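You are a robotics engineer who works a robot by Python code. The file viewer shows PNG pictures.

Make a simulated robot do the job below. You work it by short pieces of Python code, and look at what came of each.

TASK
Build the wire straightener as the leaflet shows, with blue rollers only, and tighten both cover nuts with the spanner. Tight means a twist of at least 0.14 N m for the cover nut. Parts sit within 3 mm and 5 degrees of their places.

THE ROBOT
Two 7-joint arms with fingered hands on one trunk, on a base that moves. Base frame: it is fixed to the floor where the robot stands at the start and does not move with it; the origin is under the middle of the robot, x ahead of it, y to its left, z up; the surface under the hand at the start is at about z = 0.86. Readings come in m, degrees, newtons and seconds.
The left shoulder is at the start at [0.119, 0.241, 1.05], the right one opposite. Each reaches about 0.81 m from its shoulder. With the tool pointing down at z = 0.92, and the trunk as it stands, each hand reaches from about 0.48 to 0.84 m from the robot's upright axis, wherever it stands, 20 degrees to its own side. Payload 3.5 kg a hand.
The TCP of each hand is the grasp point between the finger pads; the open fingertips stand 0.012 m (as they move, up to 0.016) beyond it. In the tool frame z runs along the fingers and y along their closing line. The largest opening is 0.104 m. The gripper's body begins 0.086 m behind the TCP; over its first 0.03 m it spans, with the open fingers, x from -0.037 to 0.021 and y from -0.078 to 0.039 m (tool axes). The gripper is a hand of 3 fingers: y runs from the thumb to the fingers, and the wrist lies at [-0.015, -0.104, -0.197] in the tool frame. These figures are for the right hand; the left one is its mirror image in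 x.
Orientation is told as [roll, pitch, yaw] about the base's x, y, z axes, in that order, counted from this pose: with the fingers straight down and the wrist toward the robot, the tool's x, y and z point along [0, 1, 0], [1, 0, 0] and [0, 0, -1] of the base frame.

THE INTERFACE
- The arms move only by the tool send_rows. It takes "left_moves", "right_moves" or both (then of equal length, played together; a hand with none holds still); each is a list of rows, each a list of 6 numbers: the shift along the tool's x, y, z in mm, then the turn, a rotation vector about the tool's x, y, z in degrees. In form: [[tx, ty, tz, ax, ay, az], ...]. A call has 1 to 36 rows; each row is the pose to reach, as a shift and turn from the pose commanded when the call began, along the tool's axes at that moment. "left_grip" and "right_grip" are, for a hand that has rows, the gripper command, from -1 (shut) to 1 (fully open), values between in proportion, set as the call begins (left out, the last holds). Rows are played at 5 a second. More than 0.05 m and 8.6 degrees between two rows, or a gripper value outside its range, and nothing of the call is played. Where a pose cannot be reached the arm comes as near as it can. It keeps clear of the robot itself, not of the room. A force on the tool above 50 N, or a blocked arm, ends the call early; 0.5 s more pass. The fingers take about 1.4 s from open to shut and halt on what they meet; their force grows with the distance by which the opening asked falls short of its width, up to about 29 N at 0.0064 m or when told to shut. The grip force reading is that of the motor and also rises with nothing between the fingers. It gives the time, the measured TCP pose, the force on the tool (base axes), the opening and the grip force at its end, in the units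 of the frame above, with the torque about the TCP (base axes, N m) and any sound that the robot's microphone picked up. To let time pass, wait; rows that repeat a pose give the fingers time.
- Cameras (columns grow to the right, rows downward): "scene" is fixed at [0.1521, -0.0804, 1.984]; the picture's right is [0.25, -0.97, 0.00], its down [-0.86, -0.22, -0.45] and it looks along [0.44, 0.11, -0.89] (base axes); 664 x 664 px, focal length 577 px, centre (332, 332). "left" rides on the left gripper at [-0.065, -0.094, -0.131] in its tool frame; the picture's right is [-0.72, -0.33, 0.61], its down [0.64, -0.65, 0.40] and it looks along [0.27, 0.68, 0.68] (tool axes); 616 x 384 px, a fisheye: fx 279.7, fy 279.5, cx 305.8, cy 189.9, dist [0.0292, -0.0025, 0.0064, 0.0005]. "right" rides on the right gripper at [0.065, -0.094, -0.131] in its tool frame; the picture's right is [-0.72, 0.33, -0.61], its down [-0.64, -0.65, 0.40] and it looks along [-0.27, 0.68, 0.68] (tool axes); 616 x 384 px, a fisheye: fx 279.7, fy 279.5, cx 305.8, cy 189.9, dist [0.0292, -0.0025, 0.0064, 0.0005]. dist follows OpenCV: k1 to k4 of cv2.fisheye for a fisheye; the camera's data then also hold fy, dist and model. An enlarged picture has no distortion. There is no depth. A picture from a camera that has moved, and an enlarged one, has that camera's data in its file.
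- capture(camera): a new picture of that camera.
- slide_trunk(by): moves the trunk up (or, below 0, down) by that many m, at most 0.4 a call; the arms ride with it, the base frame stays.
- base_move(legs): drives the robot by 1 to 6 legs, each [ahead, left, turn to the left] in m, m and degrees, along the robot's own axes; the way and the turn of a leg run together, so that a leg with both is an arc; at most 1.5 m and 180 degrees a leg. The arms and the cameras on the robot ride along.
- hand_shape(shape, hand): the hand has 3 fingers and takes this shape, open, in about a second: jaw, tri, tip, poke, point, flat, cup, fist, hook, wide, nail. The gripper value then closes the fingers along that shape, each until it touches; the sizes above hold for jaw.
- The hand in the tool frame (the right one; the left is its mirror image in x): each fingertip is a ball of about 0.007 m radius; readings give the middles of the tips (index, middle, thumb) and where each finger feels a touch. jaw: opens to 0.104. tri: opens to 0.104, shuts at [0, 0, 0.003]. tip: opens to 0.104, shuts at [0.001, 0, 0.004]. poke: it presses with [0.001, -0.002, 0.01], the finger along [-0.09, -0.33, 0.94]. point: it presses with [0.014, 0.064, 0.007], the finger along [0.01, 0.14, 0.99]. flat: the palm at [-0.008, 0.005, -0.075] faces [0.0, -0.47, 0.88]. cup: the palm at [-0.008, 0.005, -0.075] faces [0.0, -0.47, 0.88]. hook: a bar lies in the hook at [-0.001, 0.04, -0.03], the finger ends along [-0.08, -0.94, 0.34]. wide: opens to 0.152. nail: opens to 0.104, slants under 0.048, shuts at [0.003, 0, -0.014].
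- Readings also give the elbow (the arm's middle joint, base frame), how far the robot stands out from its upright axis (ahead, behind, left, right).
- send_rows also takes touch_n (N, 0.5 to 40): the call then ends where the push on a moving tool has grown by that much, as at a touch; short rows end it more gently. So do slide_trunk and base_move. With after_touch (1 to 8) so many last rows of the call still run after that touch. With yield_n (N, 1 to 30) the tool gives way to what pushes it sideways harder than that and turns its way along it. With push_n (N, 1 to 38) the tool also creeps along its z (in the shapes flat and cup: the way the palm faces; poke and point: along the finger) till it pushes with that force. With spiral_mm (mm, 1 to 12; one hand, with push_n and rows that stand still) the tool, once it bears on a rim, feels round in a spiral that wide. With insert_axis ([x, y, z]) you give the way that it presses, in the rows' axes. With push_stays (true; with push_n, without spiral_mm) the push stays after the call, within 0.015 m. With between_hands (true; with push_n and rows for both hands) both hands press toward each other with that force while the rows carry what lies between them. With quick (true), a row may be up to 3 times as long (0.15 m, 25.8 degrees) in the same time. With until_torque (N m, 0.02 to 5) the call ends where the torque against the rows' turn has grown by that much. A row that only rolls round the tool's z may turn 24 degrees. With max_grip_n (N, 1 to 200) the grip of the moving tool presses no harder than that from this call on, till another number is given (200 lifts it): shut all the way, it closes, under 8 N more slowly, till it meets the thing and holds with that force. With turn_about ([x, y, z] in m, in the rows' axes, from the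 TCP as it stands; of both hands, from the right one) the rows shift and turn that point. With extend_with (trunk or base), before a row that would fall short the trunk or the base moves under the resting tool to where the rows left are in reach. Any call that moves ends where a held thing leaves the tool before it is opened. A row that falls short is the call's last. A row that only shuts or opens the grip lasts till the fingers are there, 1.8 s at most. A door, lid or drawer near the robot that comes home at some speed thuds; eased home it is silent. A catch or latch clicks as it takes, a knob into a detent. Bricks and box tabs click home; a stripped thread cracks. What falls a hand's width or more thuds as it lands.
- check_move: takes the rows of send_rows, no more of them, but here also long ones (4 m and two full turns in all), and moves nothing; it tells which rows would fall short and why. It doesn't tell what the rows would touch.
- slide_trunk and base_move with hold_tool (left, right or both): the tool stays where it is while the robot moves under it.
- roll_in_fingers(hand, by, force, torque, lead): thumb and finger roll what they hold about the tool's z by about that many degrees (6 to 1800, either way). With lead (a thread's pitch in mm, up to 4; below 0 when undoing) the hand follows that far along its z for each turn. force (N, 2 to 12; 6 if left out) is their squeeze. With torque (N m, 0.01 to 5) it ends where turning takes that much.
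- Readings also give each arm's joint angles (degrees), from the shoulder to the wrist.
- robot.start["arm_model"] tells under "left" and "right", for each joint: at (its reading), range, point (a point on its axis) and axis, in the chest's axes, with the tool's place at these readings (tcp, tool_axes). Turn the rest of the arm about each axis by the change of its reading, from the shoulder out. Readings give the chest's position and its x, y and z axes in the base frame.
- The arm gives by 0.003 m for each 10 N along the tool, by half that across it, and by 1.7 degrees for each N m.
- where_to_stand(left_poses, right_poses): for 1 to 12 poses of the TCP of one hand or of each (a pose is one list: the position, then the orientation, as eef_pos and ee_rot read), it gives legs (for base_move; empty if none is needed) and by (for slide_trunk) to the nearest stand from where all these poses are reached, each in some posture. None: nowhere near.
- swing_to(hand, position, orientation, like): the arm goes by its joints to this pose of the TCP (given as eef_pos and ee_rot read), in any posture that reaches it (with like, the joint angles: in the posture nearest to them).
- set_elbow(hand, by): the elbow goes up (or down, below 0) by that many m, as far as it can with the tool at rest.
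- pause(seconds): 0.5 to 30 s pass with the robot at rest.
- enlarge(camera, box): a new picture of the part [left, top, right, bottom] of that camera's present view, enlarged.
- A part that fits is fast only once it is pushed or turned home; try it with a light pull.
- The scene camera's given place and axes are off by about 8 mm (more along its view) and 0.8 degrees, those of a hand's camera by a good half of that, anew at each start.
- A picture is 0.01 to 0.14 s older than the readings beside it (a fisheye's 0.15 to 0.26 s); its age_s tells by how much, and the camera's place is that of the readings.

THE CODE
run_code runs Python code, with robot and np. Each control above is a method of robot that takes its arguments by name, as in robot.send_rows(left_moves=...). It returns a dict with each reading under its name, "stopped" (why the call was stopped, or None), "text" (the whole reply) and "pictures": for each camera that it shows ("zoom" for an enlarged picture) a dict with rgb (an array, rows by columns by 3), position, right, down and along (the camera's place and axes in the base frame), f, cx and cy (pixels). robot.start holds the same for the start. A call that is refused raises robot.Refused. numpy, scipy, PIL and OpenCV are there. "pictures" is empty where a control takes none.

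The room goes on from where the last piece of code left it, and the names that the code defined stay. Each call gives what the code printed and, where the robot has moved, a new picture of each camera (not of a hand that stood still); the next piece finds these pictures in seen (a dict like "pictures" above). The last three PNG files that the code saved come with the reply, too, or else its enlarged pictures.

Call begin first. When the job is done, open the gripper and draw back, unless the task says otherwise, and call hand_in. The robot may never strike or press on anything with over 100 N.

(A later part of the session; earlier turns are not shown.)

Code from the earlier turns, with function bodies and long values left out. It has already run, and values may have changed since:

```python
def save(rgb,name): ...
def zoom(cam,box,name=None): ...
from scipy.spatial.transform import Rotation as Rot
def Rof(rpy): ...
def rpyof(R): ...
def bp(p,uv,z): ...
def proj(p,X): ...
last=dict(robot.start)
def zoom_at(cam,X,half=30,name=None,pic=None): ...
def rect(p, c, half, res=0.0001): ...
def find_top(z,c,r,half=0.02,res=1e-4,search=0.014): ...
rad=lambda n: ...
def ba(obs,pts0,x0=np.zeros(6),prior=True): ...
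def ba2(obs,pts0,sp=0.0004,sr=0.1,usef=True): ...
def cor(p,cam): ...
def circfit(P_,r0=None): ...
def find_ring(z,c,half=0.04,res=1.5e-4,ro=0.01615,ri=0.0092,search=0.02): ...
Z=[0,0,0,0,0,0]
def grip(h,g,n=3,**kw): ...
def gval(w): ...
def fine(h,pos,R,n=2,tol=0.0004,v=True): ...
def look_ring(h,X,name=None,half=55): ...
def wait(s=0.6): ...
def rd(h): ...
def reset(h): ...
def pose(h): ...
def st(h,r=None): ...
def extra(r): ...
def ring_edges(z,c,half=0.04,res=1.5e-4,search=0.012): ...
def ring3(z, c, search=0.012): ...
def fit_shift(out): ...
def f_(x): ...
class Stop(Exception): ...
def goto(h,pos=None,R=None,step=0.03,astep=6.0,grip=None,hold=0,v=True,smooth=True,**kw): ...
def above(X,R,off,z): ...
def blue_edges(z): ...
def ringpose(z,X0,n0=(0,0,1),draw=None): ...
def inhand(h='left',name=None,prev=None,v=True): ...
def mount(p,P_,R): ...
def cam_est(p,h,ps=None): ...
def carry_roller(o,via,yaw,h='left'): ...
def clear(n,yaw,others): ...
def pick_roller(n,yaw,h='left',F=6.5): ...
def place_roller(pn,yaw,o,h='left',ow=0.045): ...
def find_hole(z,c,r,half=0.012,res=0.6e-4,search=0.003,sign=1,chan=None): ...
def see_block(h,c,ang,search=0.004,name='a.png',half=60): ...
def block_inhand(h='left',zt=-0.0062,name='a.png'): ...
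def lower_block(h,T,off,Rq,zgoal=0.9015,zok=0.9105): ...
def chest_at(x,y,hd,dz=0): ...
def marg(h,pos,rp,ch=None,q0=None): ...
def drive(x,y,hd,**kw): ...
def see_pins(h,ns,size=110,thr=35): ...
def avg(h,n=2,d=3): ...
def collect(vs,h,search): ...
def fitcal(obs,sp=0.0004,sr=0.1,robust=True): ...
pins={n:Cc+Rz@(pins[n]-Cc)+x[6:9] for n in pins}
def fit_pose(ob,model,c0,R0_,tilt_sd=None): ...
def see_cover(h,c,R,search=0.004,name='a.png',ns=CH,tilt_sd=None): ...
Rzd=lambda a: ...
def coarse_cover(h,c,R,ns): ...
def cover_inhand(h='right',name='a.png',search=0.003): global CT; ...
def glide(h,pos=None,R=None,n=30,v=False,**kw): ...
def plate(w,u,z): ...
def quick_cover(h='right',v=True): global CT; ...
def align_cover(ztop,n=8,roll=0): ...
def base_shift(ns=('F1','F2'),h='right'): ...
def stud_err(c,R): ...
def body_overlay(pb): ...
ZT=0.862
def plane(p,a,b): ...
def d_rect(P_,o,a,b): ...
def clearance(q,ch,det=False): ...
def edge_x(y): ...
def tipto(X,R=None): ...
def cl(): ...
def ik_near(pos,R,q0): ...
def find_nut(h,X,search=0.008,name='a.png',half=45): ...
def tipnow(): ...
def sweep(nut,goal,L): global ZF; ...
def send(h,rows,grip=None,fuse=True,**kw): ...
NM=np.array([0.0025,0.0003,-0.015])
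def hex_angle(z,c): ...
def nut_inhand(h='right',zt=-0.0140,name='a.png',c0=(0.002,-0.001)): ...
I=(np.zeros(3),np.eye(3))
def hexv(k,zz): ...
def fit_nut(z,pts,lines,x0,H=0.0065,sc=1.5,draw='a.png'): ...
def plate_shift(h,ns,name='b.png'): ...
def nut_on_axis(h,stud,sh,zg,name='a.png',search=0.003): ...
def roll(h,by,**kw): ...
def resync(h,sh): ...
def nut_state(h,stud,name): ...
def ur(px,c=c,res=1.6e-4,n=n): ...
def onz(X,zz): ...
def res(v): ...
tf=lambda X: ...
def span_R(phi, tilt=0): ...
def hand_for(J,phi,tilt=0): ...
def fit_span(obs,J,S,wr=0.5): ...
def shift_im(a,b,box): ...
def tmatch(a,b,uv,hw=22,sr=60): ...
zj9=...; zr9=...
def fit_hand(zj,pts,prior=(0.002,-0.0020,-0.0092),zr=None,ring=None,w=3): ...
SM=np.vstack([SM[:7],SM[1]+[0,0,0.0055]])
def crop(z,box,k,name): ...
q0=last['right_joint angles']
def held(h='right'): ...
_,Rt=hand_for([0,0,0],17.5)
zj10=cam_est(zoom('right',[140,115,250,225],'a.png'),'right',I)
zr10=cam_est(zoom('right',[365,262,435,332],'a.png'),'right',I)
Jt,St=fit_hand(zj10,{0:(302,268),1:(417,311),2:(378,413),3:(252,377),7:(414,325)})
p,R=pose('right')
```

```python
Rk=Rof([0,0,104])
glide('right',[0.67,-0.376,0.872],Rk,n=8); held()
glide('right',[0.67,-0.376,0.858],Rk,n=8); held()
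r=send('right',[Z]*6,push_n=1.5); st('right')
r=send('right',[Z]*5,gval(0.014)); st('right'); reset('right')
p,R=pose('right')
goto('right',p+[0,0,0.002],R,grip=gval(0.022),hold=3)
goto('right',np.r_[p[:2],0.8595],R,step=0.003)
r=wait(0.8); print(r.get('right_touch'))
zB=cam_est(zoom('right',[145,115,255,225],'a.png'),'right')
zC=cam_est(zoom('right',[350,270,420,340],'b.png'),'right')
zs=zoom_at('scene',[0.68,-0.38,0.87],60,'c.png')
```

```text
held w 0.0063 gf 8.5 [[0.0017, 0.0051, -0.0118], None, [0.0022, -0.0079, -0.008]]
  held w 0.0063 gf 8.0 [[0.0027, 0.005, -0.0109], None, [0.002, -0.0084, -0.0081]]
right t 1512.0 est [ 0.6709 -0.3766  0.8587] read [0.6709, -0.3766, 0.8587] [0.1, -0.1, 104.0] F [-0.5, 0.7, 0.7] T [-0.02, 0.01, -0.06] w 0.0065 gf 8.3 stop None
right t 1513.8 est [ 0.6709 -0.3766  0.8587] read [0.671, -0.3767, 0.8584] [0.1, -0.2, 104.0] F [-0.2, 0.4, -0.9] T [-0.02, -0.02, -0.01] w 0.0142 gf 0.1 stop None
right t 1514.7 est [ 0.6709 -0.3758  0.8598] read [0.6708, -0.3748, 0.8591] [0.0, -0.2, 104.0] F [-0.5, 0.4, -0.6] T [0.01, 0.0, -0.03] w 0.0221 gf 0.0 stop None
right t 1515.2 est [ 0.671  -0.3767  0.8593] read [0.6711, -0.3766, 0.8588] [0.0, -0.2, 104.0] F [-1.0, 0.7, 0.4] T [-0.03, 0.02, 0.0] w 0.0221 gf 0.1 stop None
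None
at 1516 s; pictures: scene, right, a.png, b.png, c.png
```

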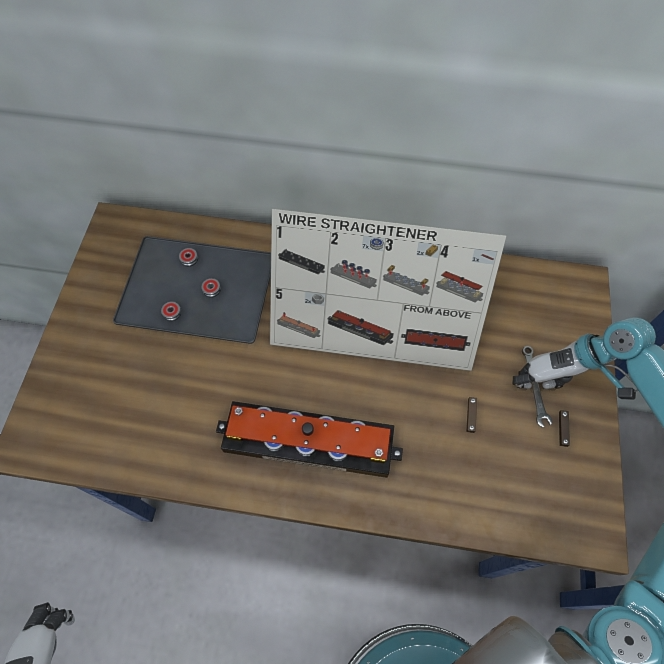

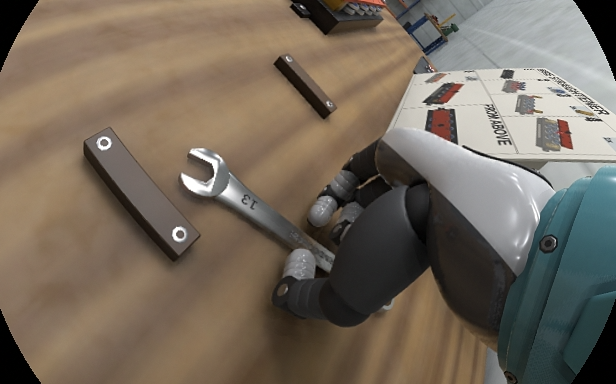

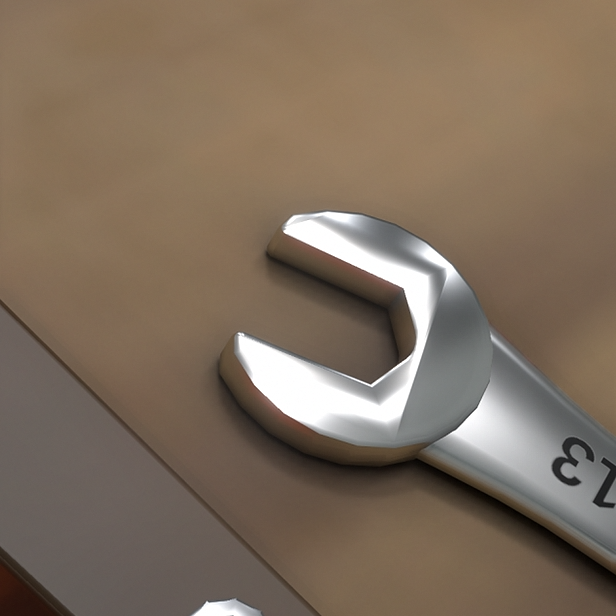

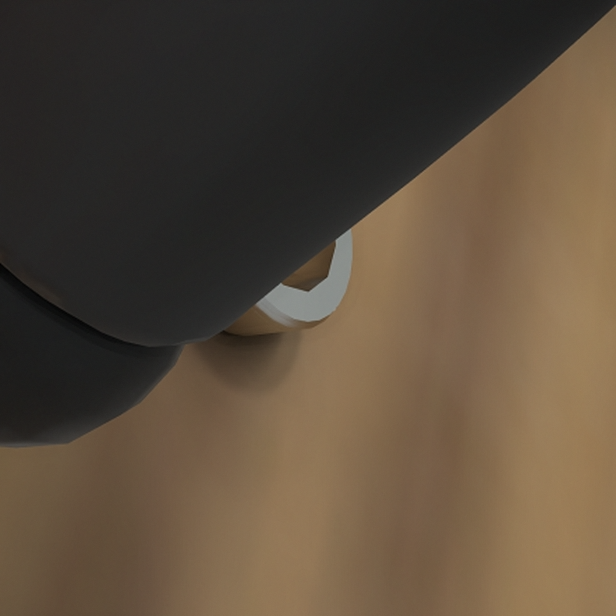

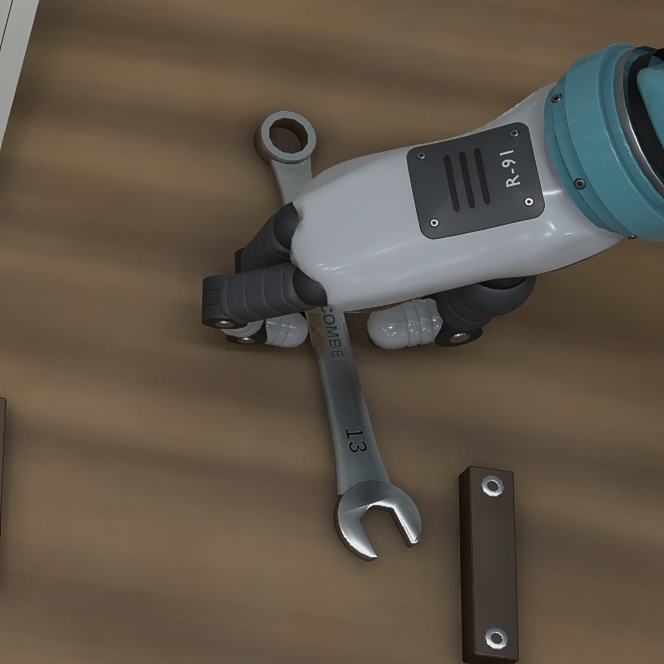

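```python
def flat_pose(zB,pts,zs,pj,prg):
    Pw=np.array([bp(zB,uv,ZT+0.0055) for uv in pts])
    a_=bp(zs,pj,ZT+0.0055); b_=bp(zs,prg,ZT+0.0085); phi=np.degrees(np.arctan2(*(b_-a_)[[1,0]]))
    Sx=span_R(phi,-0.6); Jw=(Pw-SM[:len(Pw)]@Sx.T).mean(0); print('phi',phi,'J',Jw,np.abs((Pw-SM[:len(Pw)]@Sx.T-Jw)*1000).max().round(2)); return Jw,Sx,phi
def pinch(Jw,Sx,phi,d,dyaw=0,dy=0):
    Rk=Rof([0,0,phi+90+dyaw]); X=Jw+Sx@[-d,0,0]; pk=above(X,Rk,NM+np.array([0,dy,0]),0.8541)
    glide('right',pk+[0,0,0.004],Rk,n=8)
    r=send('right',[Z]*6,push_n=3); st('right')
    r=send('right',[Z]*8,-1,push_n=3,max_grip_n=5); st('right'); held()
    r=send('right',[Z]*5,-1,push_n=3,max_grip_n=8); st('right'); held()
    reset('right')
def watch(n,dt,box=[140,115,250,225]):
    global zj9,zr9
    z0=None
    for k in range(n):
        r=wait(1 if k==0 else dt)
        zj9=cam_est(zoom('right',box),'right',I); zr9=cam_est(zoom('right',[355,265,435,345]),'right',I)
        if z0 is None: z0,r0=zj9,zr9
        print(shift_im(z0,zj9,(260,200,520,450)),shift_im(r0,zr9,(220,230,420,420)),r['right_width'],r['right_gripper_force'],r['right_mean force'],r.get('right_touch'))
    save(z0['rgb'],'a.png'); save(zj9['rgb'],'b.png'); save(zr9['rgb'],'c.png')
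Jw,Sx,phi=flat_pose(zB,((285,230),(403,289),(372,386),(239,335),(445,270),(397,438)),zs,(381,518),(289,135))
pinch(Jw,Sx,phi,0.0665,dyaw=0,dy=-0.001)
p,R=pose('right'); goto('right',p+[0,0,0.014],R,step=0.003,smooth=False)
watch(6,5)
```

```text
phi 18.665042639796322 J [ 0.6021 -0.4026  0.8647] 0.27
right t 1519.2 est [ 0.6685 -0.3804  0.8507] read [0.6685, -0.3804, 0.8507] [0.0, 0.1, 108.3] F [-0.2, 2.0, 3.5] T [0.0, 0.06, 0.01] w 0.0223 gf 0.0 stop None
right t 1521.9 est [ 0.6674 -0.3805  0.8531] read [0.6674, -0.3805, 0.8531] [0.0, 0.2, 108.3] F [1.1, 0.4, 2.3] T [0.01, 0.04, 0.02] w 0.009 gf 5.2 stop None
  held w 0.009 gf 5.2 [[0.0028, 0.0052, -0.0111], None, [0.0027, -0.0087, -0.0104]]
right t 1523.1 est [ 0.6675 -0.3807  0.853 ] read [0.6675, -0.3807, 0.853] [0.1, 0.2, 108.3] F [0.1, 1.0, 2.3] T [-0.03, -0.01, 0.0] w 0.009 gf 5.3 stop None
  held w 0.009 gf 5.3 [[0.0025, 0.0055, -0.0109], None, [0.0022, -0.0076, -0.0119]]
right t 1524.4 est [ 0.6684 -0.3805  0.8662] read [0.6693, -0.3803, 0.8655] [0.0, 0.2, 108.3] F [0.0, -0.6, -1.5] T [-0.01, -0.02, 0.03] w 0.0066 gf 8.2 stop None
(0, 0, 1.0) (0, 0, 1.0) 0.0066 7.7 [-0.25, -0.06, -0.8] [[0.0027, 0.0034, -0.0125], None, [0.0035, -0.0092, -0.007]]
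(-8, 18, 0.84) (12, -34, 0.602) 0.0053 8.2 [0.08, 0.02, -0.68] [[0.0029, 0.0049, -0.0112], None, [0.0003, -0.0082, -0.0072]]
(-8, 18, 0.84) (12, -34, 0.602) 0.0053 8.2 [-0.01, -0.04, -0.81] [[0.003, 0.0049, -0.0117], None, [0.0011, -0.008, -0.0066]]
(-8, 18, 0.84) (12, -34, 0.602) 0.0053 7.7 [0.05, 0.0, -0.81] [[0.0029, 0.0048, -0.0117], None, [0.0006, -0.0086, -0.0068]]
(-8, 18, 0.84) (12, -34, 0.602) 0.0058 7.7 [0.02, 0.04, -0.78] [[0.0026, 0.005, -0.0121], None, [0.0007, -0.0077, -0.0069]]
(-7, 13, 0.89) (10, -30, 0.673) 0.0062 7.9 [-0.05, -0.03, -0.82] [[0.0041, 0.0041, -0.0131], None, [0.0024, -0.0081, -0.0072]]
at 1550 s; pictures: scene, right, a.png, b.png, c.png
```

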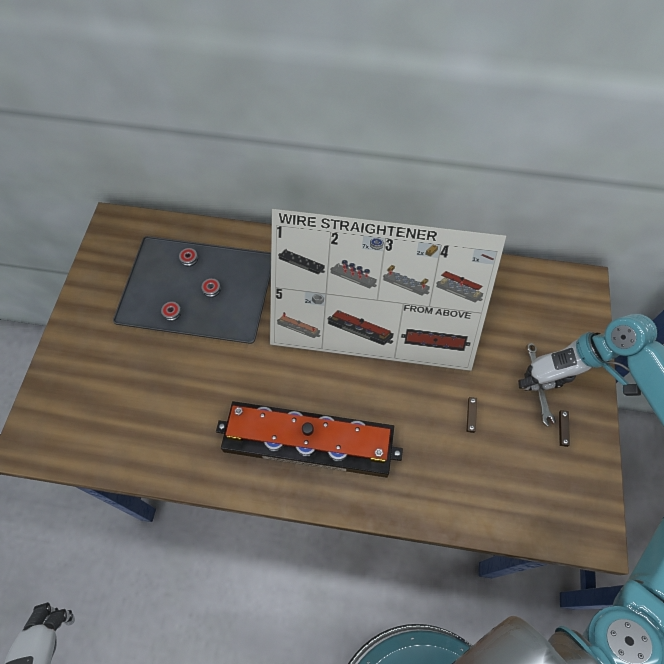

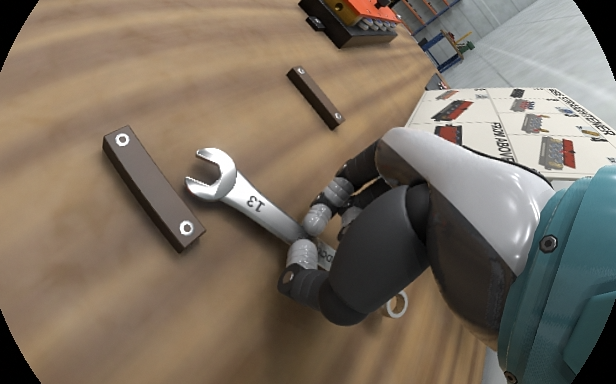

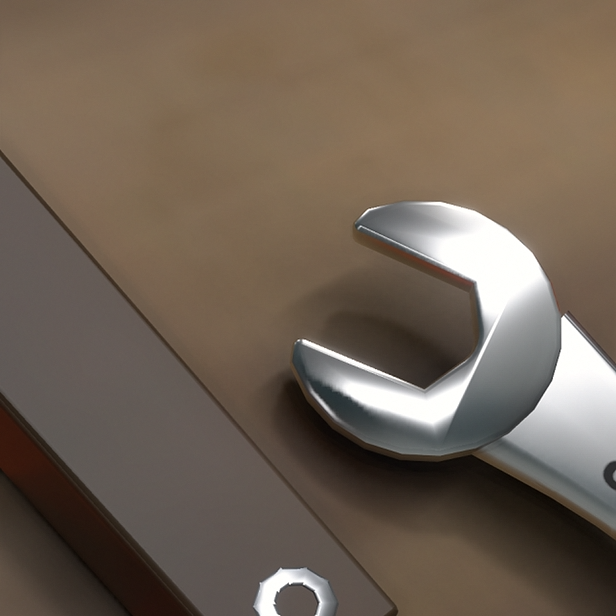

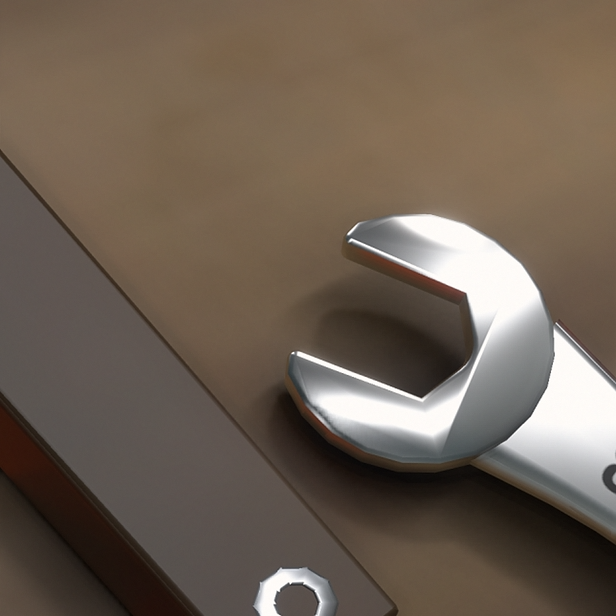

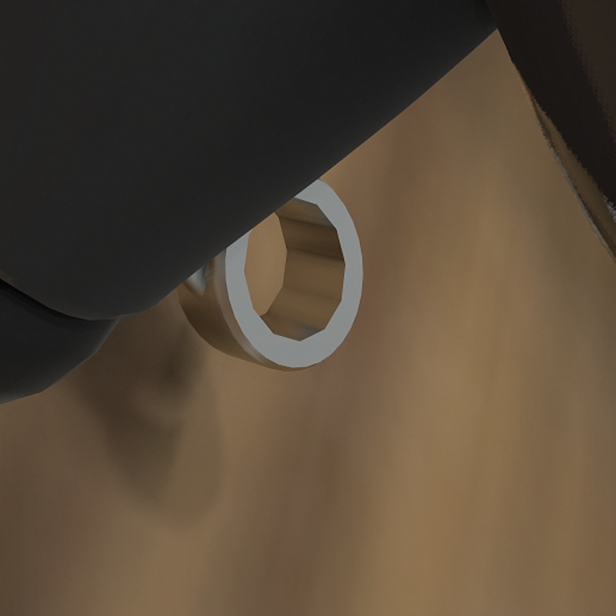

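```python
Jt,St=fit_hand(zj9,{0:(349,240),1:(467,294),2:(423,399),3:(293,353),7:(461,305)},zr=zr9,ring=np.array([293,270]))
_,Rt=hand_for([0,0,0],17.5); print(rpyof(Rt))
p,R=pose('right')
glide('right',p+[0,0,0.02],R,n=6)
glide('right',[0.585,-0.29,0.892],Rt,n=14); held()
glide('right',[0.55,-0.19,0.90],Rt,n=12,v=True); held(); cl()
r=wait(0.8)
zj10=cam_est(zoom('right',[140,115,250,225],'a.png'),'right',I); zr10=cam_est(zoom('right',[355,265,435,345],'b.png'),'right',I)
```

```text
resid [ 1.1  1.3 -1.1 -1.5  0.1 -1.9  1.1  2.  -0.9 -0.4 -0.8 -0.3 -2.4 -0.1] J [ 0.0701 -0.0048 -0.004 ] rot [-20.1  -4.1  -2.4]
[  3.8195  20.1742 105.7512]
  held w 0.0062 gf 8.3 [[0.0014, 0.0067, -0.0067], None, [0.0006, -0.007, -0.0071]]
right t 1557.5 est [ 0.5496 -0.19    0.8999] read [0.5484, -0.1899, 0.8994] [3.6, 19.9, 105.9] F [0.5, 0.4, -0.8] T [0.0, 0.05, -0.01] w 0.0061 gf 8.4 stop None
  held w 0.0061 gf 8.4 [[0.0021, 0.0041, -0.0088], None, [0.0011, -0.0078, -0.0079]]
  q [101.1, 44.2, -69.7, 88.3, 95.0, -92.1, -19.8] elbow [0.5226, -0.4722, 1.0413] {'leaf': (np.float64(0.114), 6), 'wall': (np.float64(0.366), 14), 'tab': (np.float64(0.046), 0)} chest [0.0487, -0.3066, 1.0565]
at 1558 s; pictures: scene, right, a.png, b.png
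```

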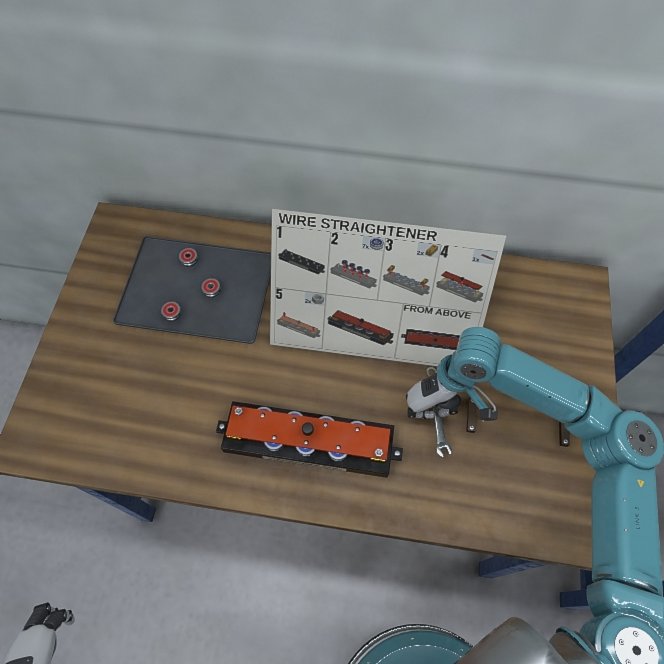

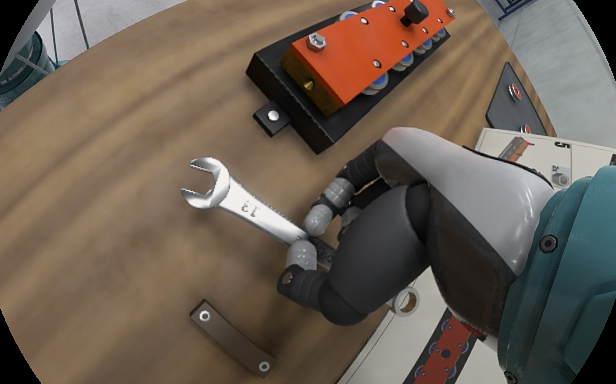

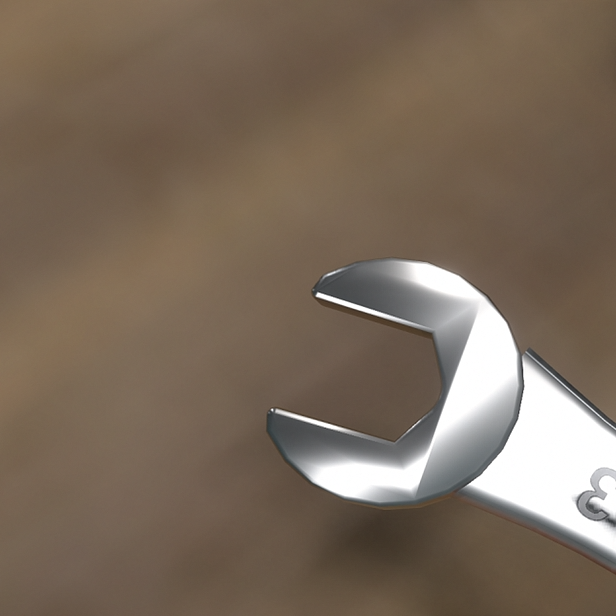

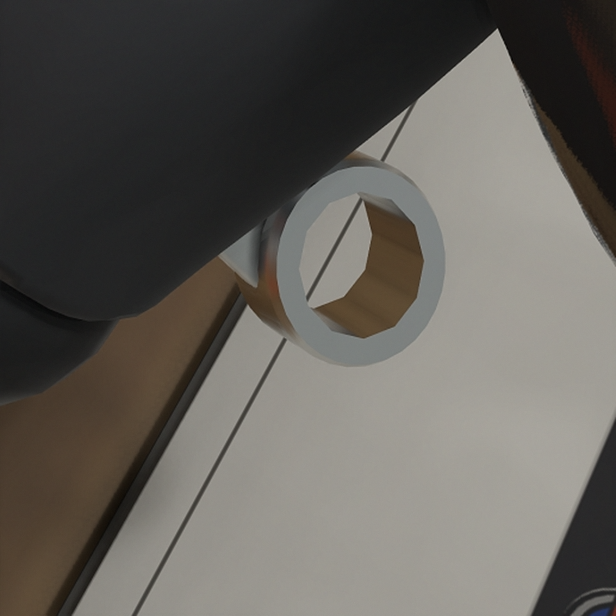

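```python
Jt,St=fit_hand(zj10,{0:(316,295),1:(434,333),2:(395,443),3:(272,410)},prior=(0.002,-0.002,-0.008),zr=zr10,ring=np.array([361,266]))
Rk=Rof([0,0,104])
glide('right',[0.545,-0.19,0.880],Rof([3.6,15,105]),n=8); held()
glide('right',[0.545,-0.19,0.868],Rof([0,8,104]),n=8); held()
glide('right',[0.545,-0.19,0.862],Rof([0,4,104]),n=6); held()
r=wait(0.6); print(r['right_mean force'])
zoom('right',[120,90,440,330],'a.png');
```

```text
resid [ 1.6  0.9 -2.6  0.4  1.1 -3.   0.7  1.5 -2.1 -1.4 -3.5 -1.3] J [ 0.0691 -0.0047  0.0062] rot [-31.4 -11.6  -4.6]
  held w 0.0061 gf 7.6 [[0.0029, 0.0031, -0.0122], None, [0.0039, -0.008, -0.0057]]
  held w 0.005 gf 8.4 [[0.0027, 0.0045, -0.0121], None, [0.0009, -0.008, -0.0077]]
  held w 0.0051 gf 7.7 [[0.003, 0.0041, -0.0126], None, [0.0009, -0.0077, -0.0071]]
[-0.29, -0.05, -0.48]
at 1564 s; pictures: scene, right, a.png
```

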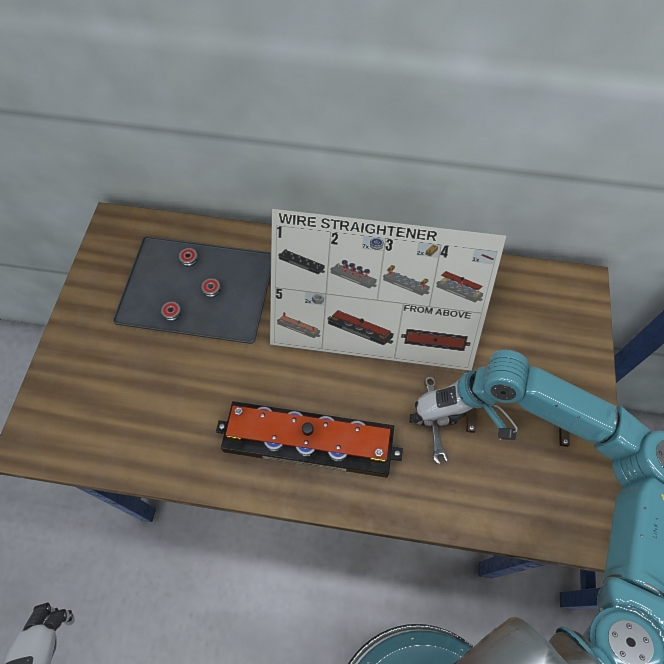

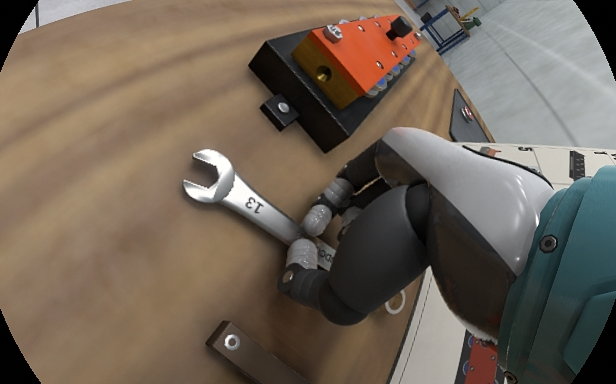

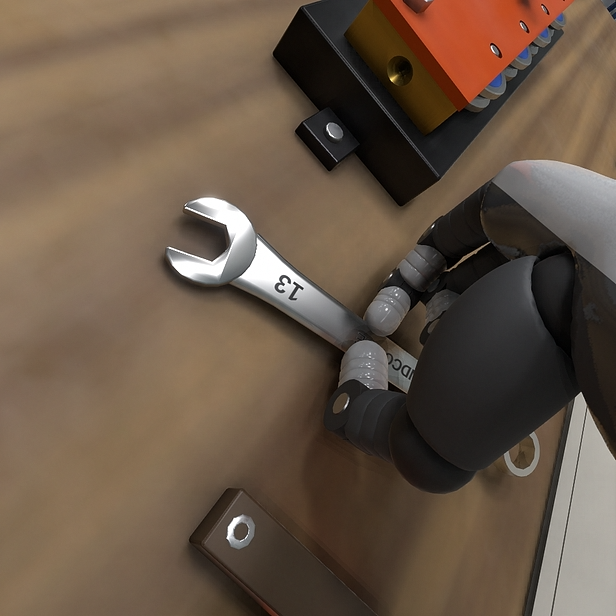

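```python
PP=np.array([0.002,-0.002,-0.009])
def set_hand(roll,yaw=-2.4,pitch=0,d=0.068):
    global Jt,St
    St=Rot.from_rotvec([0,pitch,0],degrees=True).as_matrix()@Rot.from_rotvec([0,0,yaw],degrees=True).as_matrix()@Rot.from_rotvec([roll,0,0],degrees=True).as_matrix()
    Jt=PP+St@[d,0,0]
set_hand(-20,-2.4,0,0.068); print(Jt)
CT=0.9188
def nutJ(stud,phi,back,dz=0):
    a=np.radians(phi+15); return np.r_[pins[stud][:2]+back*np.array([np.cos(a),np.sin(a)]),CT+0.00275+dz]
p1,R1=hand_for(nutJ('studR',17.5,0.024),17.5); print(p1,rpyof(R1))
glide('right',[0.545,-0.18,0.945],Rof([0,10,105]),n=16); held()
glide('right',p1+[0,0,0.028],R1,n=16); held()
glide('right',p1+[0,0,0.004],R1,n=10,v=True); held()
r=wait(0.8); print(r['right_mean force'])
JB=[145,110,255,220]
zj10=cam_est(zoom('right',JB,'a.png'),'right',I); zr10=cam_est(zoom('right',[355,265,435,345],'b.png'),'right',I)
zs=zoom_at('scene',[0.49,-0.09,0.92],50,'c.png')
```

```text
[ 0.0699 -0.0048 -0.009 ]
[ 0.5302 -0.0648  0.9124] [ -0.8732  19.9817 104.9462]
  held w 0.0051 gf 8.4 [[0.0033, 0.0041, -0.0114], None, [0.0031, -0.0076, -0.0072]]
  held w 0.0051 gf 7.8 [[0.0026, 0.0052, -0.0103], None, [0.0018, -0.008, -0.0068]]
right t 1573.2 est [ 0.5302 -0.0649  0.9165] read [0.5305, -0.0649, 0.9166] [-0.9, 19.8, 104.9] F [-0.4, 0.2, -0.7] T [-0.02, 0.03, -0.04] w 0.0053 gf 7.7 stop None
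  held w 0.0053 gf 7.7 [[0.0022, 0.0052, -0.0112], None, [0.0018, -0.0074, -0.007]]
[0.31, 0.12, -0.44]
at 1574 s; pictures: scene, right, a.png, b.png, c.png
```

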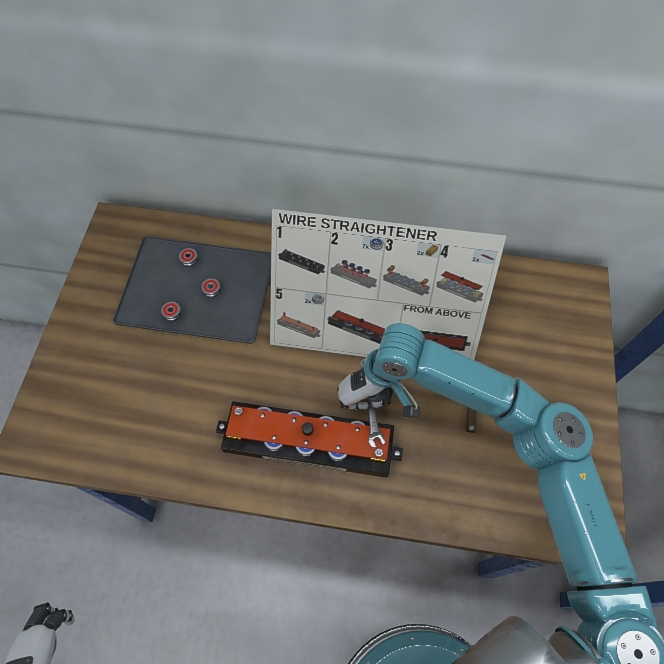

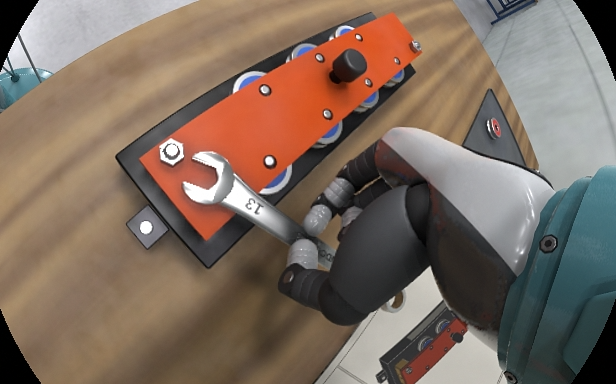

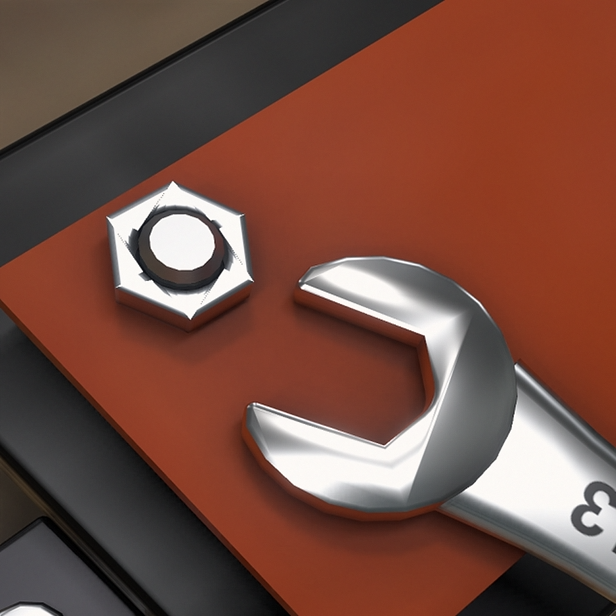

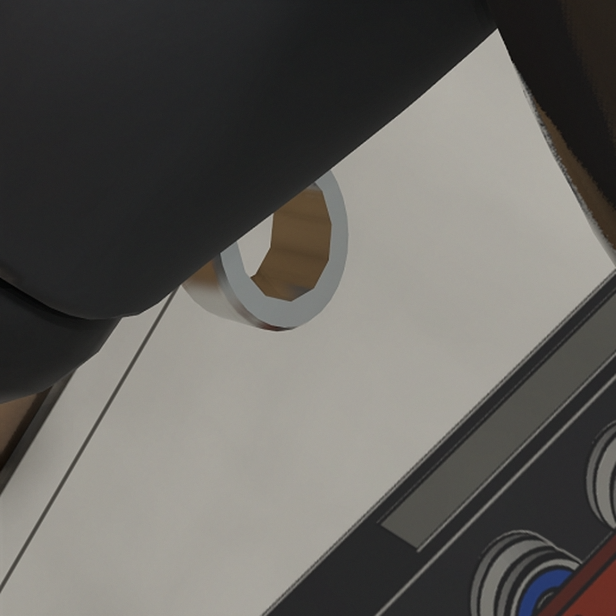

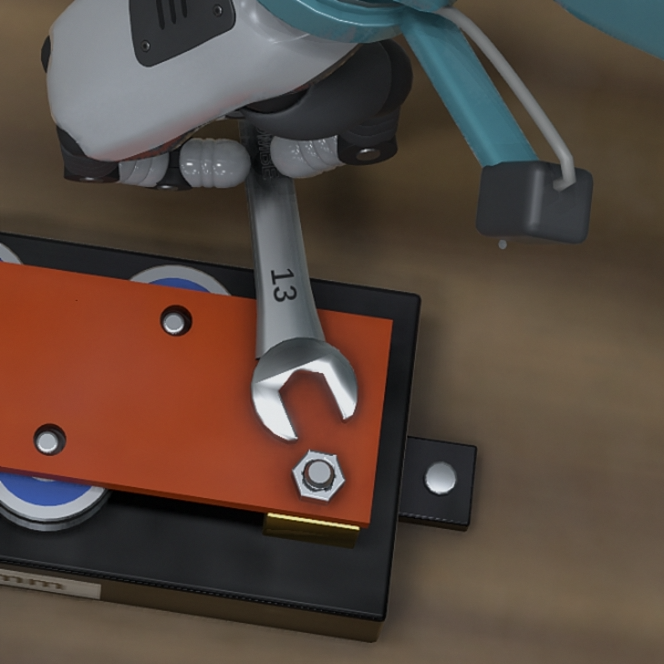

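```python
def rel(zj,pts,nutpts,zr=None,ring=None):
    global Jt,St,NW,NA
    Jt,St=fit_hand(zj,pts,zr=zr,ring=ring)
    p,R=pose('right'); zw=dict(zj); zw['position']=p+R@zj['position']
    for k in('right','down','along'): zw[k]=R@zj[k]
    N=np.array([bp(zw,uv,0.9253) for uv in nutpts]); NW=N.mean(0); d=N-NW
    NA=np.degrees(np.angle(np.mean(np.exp(6j*np.arctan2(d[:,1],d[:,0])))))/6%60
    Jw=p+R@Jt; Sw=R@St; o=Sw@np.array([np.cos(np.radians(-15)),np.sin(np.radians(-15)),0]); oa=np.degrees(np.arctan2(-o[1],-o[0]))
    # jaw by back-projection on the nominal top plane
    Pw=np.array([bp(zw,pts[k],CT+0.0055) for k in range(4)]); Jb=(Pw-SM[:4]@Sw.T).mean(0)
    u=np.array([np.cos(np.radians(oa)),np.sin(np.radians(oa))]); w=np.array([-u[1],u[0]])
    print('nut',NW.round(4),'r',np.hypot(d[:,0],d[:,1]).mean().round(4),'corner dir',round(NA,1),'| jaw',Jw.round(4),Jb.round(4),'rpy',rpyof(Sw).round(1),'open dir',round(oa,1))
    print('  jaw from nut: along %.1f  side %.1f | on plane: along %.1f side %.1f'%((Jw-NW)[:2]@u*1000,(Jw-NW)[:2]@w*1000,(Jb-NW)[:2]@u*1000,(Jb-NW)[:2]@w*1000))
    return zw
zw=rel(zj10,{0:(301,286),1:(427,338),2:(386,446),3:(253,405),7:(421,351)},[(173,183),(245,215),(253,283),(190,317),(116,286),(107,217)],zr10,np.array([284,238]))
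save(rect(zw,np.r_[NW[:2]+[0.01,0.006],0.9248],0.025,8e-5),'a.png')
```

```text
resid [ 3.6  1.7 -1.3 -1.7  1.3 -0.9 -0.5  1.8 -2.9 -1.9  0.5 -0.5 -3.   1.1] J [ 0.0697 -0.0084 -0.0043] rot [-17.4  -3.1  -5.1]
nut [ 0.4431 -0.0976  0.9253] r 0.0074 corner dir 32.1 | jaw [ 0.4646 -0.0894  0.9223] [ 0.4644 -0.0893  0.9216] rpy [ -2.9   2.7 110.7] open dir 35.8
  jaw from nut: along 22.2  side -5.8 | on plane: along 22.2 side -5.7
at 1574 s; pictures: a.png
```

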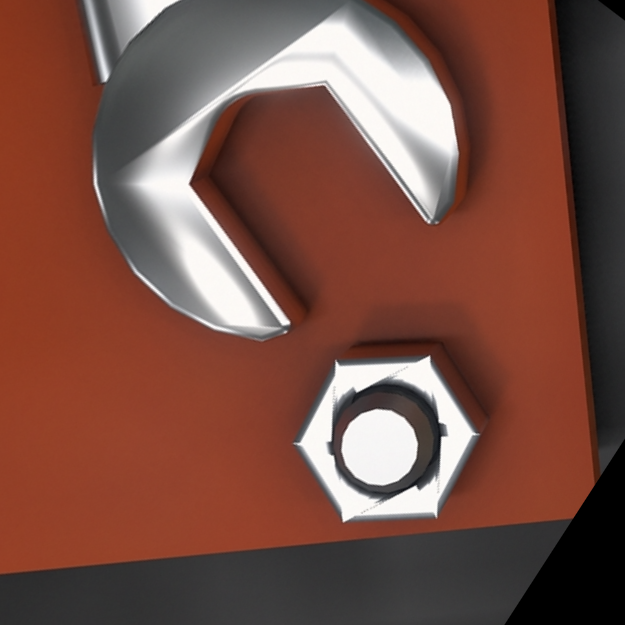

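```python
def line_up(back,oa,pitch=-1.3,side=0.0):
    p,R=pose('right'); cur=np.degrees(np.arcsin((R@St)[2,0]))
    a=np.radians(oa); J=np.r_[NW[:2]+back*np.array([np.cos(a),np.sin(a)])+side*np.array([-np.sin(a),np.cos(a)]),CT+0.0032]
    pp,RR=hand_for(J,oa-15.5,cur); pp[2]+=-0.068*np.sin(np.radians(pitch-cur))
    return pp,RR
p2,R2=line_up(0.0155,32.1); print(p2,rpyof(R2))
glide('right',p2,R2,n=12,v=True); held()
r=wait(0.8); print(r['right_mean force'])
zj10=cam_est(zoom('right',JB,'a.png'),'right',I); zr10=cam_est(zoom('right',[355,265,435,345],'b.png'),'right',I)
zs=zoom_at('scene',[0.48,-0.08,0.92],45,'c.png')
```

```text
[ 0.5234 -0.0693  0.9143] [ -0.5885  17.2143 100.9655]
right t 1576.9 est [ 0.5233 -0.0691  0.9141] read [0.5228, -0.0682, 0.9131] [-0.8, 17.4, 101.3] F [0.9, 0.2, -0.8] T [-0.02, -0.01, -0.06] w 0.005 gf 7.8 stop None
  held w 0.005 gf 7.8 [[0.0033, 0.0055, -0.011], None, [0.0011, -0.0083, -0.0066]]
[0.54, 0.37, -0.66]
at 1578 s; pictures: scene, right, a.png, b.png, c.png
```

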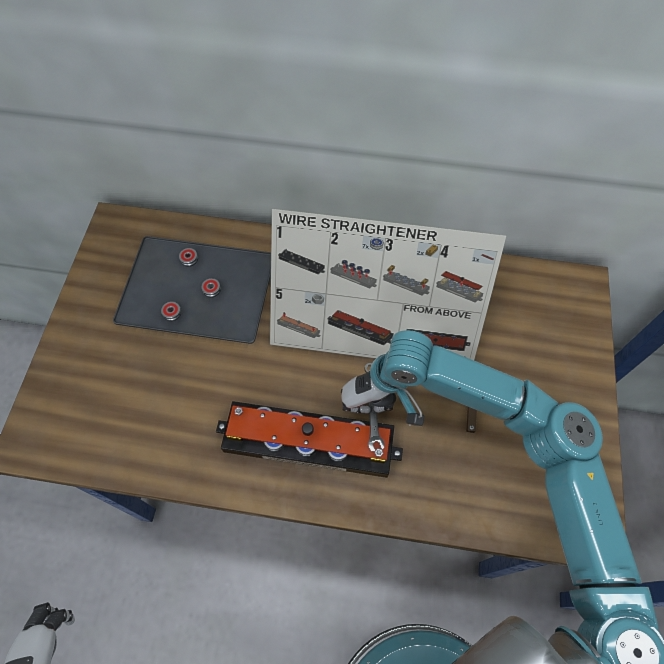

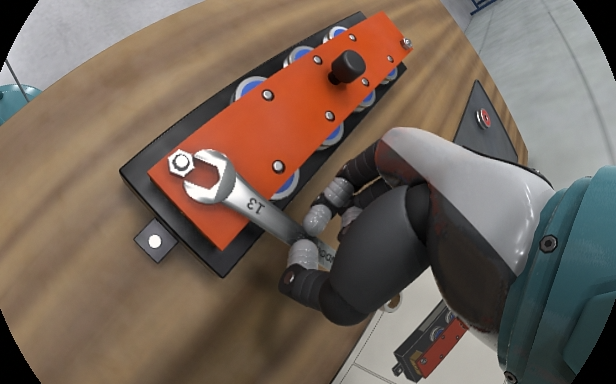

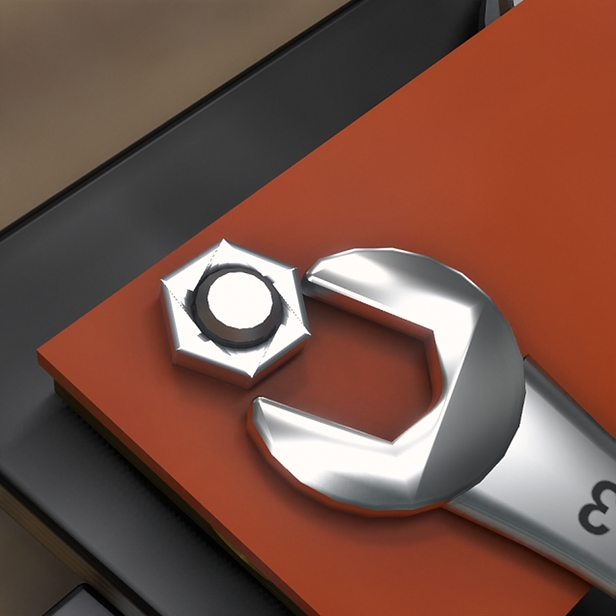

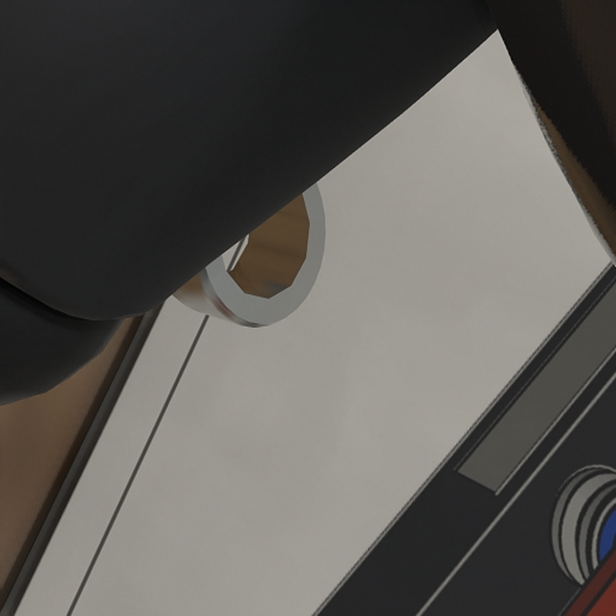

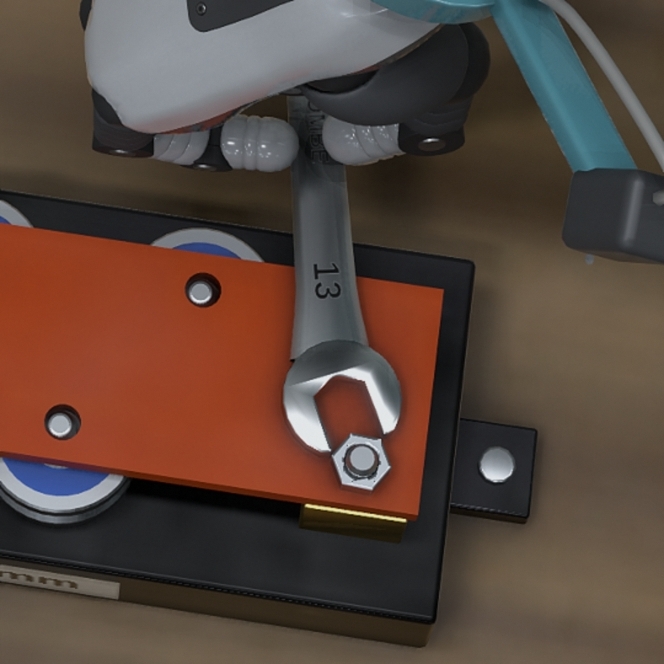

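```python
zw=rel(zj10,{0:(310,278),1:(434,331),2:(393,442),3:(259,399),7:(428,344)},[(224,240),(294,269),(310,334),(252,375),(177,349),(161,281)],zr10,np.array([262,234]))
save(rect(zw,np.r_[NW[:2]+[0.007,0.004],0.9248],0.02,6e-5),'a.png')
r=wait(3); print(r['right_mean force'])
```

```text
resid [ 2.1  1.2 -0.  -0.7  1.4 -1.  -0.3  1.8 -3.1 -2.3  0.9  0.  -2.3  1.6] J [ 0.0696 -0.0088 -0.0067] rot [-18.3  -0.8  -5.3]
nut [ 0.4426 -0.0963  0.9253] r 0.0073 corner dir 32.5 | jaw [ 0.4562 -0.089   0.9223] [ 0.456  -0.0888  0.9215] rpy [ -0.7  -1.  106.6] open dir 31.5
  jaw from nut: along 15.5  side -0.9 | on plane: along 15.4 side -0.6
[0.11, 0.14, -0.6]
at 1581 s; pictures: scene, a.png
```

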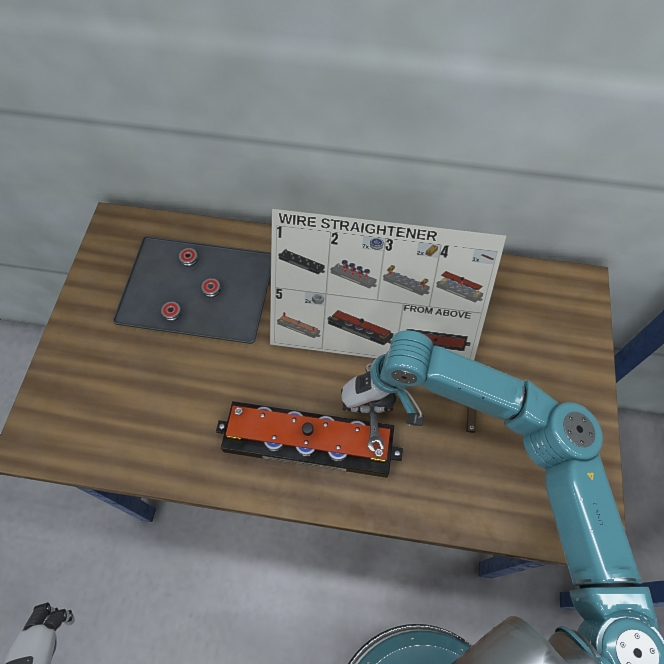

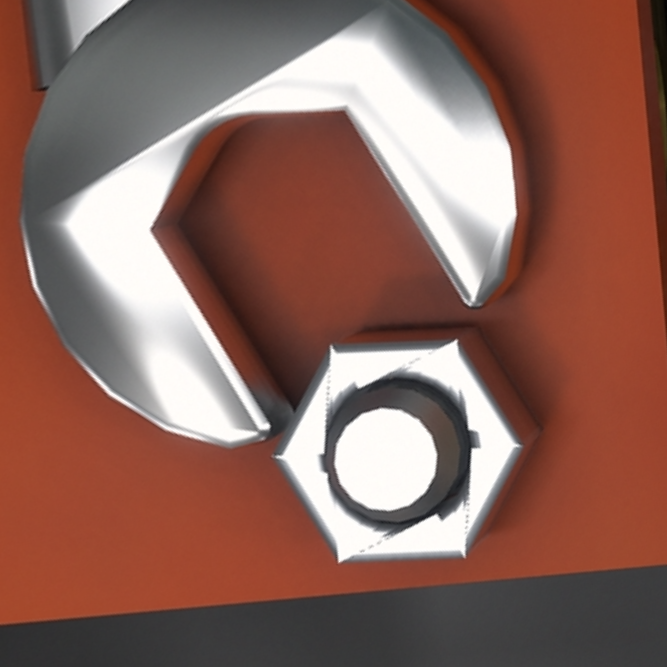

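```python
F0=np.array(last['right_mean force'])
a=np.radians(32); u=np.array([np.cos(a),np.sin(a),0]); w=np.array([-u[1],u[0],0])
p,R=pose('right'); pA=p+0.0007*w
goto('right',pA,R,v=False)
r=goto('right',pA-0.008*u,R,step=0.001,touch_n=2.5); held()
r=wait(1); print(np.array(r['right_mean force'])-F0)
zoom('right',JB,'a.png')
if not last['stopped'] and np.linalg.norm(np.array(r['right_mean force'])-F0)<1.2:
    r=goto('right',pA-0.015*u,R,step=0.001,touch_n=2.5); held()
    r=wait(1); print(np.array(r['right_mean force'])-F0)
zj10=cam_est(zoom('right',JB,'b.png'),'right',I); zr10=cam_est(zoom('right',[355,265,435,345]),'right',I)
zs=zoom_at('scene',[0.48,-0.08,0.92],45,'c.png')
```

```text
right t 1582.0 est [ 0.5227 -0.0687  0.9141] read [0.5231, -0.0693, 0.9134] [-0.9, 17.4, 100.8] F [0.8, 0.1, -1.4] T [-0.01, -0.04, 0.01] w 0.0062 gf 7.9 stop stopped in row 3 (right hand): the force on the tool changed by as much as was asked; the commanded pose now lies on the row's line, as far along as the tool got
  held w 0.0062 gf 7.9 [[0.0027, 0.0042, -0.0112], None, [0.0043, -0.009, -0.007]]
[0.71 0.02 0.23]
right t 1584.2 est [ 0.5225 -0.0688  0.9141] read [0.523, -0.0697, 0.9146] [-0.9, 17.4, 100.8] F [1.7, 0.7, -0.1] T [-0.01, -0.01, 0.04] w 0.0062 gf 8.1 stop stopped in row 3 (right hand): the force on the tool changed by as much as was asked; the commanded pose now lies on the row's line, as far along as the tool got
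  held w 0.0062 gf 8.1 [[0.0022, 0.0038, -0.0104], None, [0.0041, -0.0081, -0.0072]]
[1.12 0.2  0.16]
at 1585 s; pictures: scene, a.png, b.png, c.png
```

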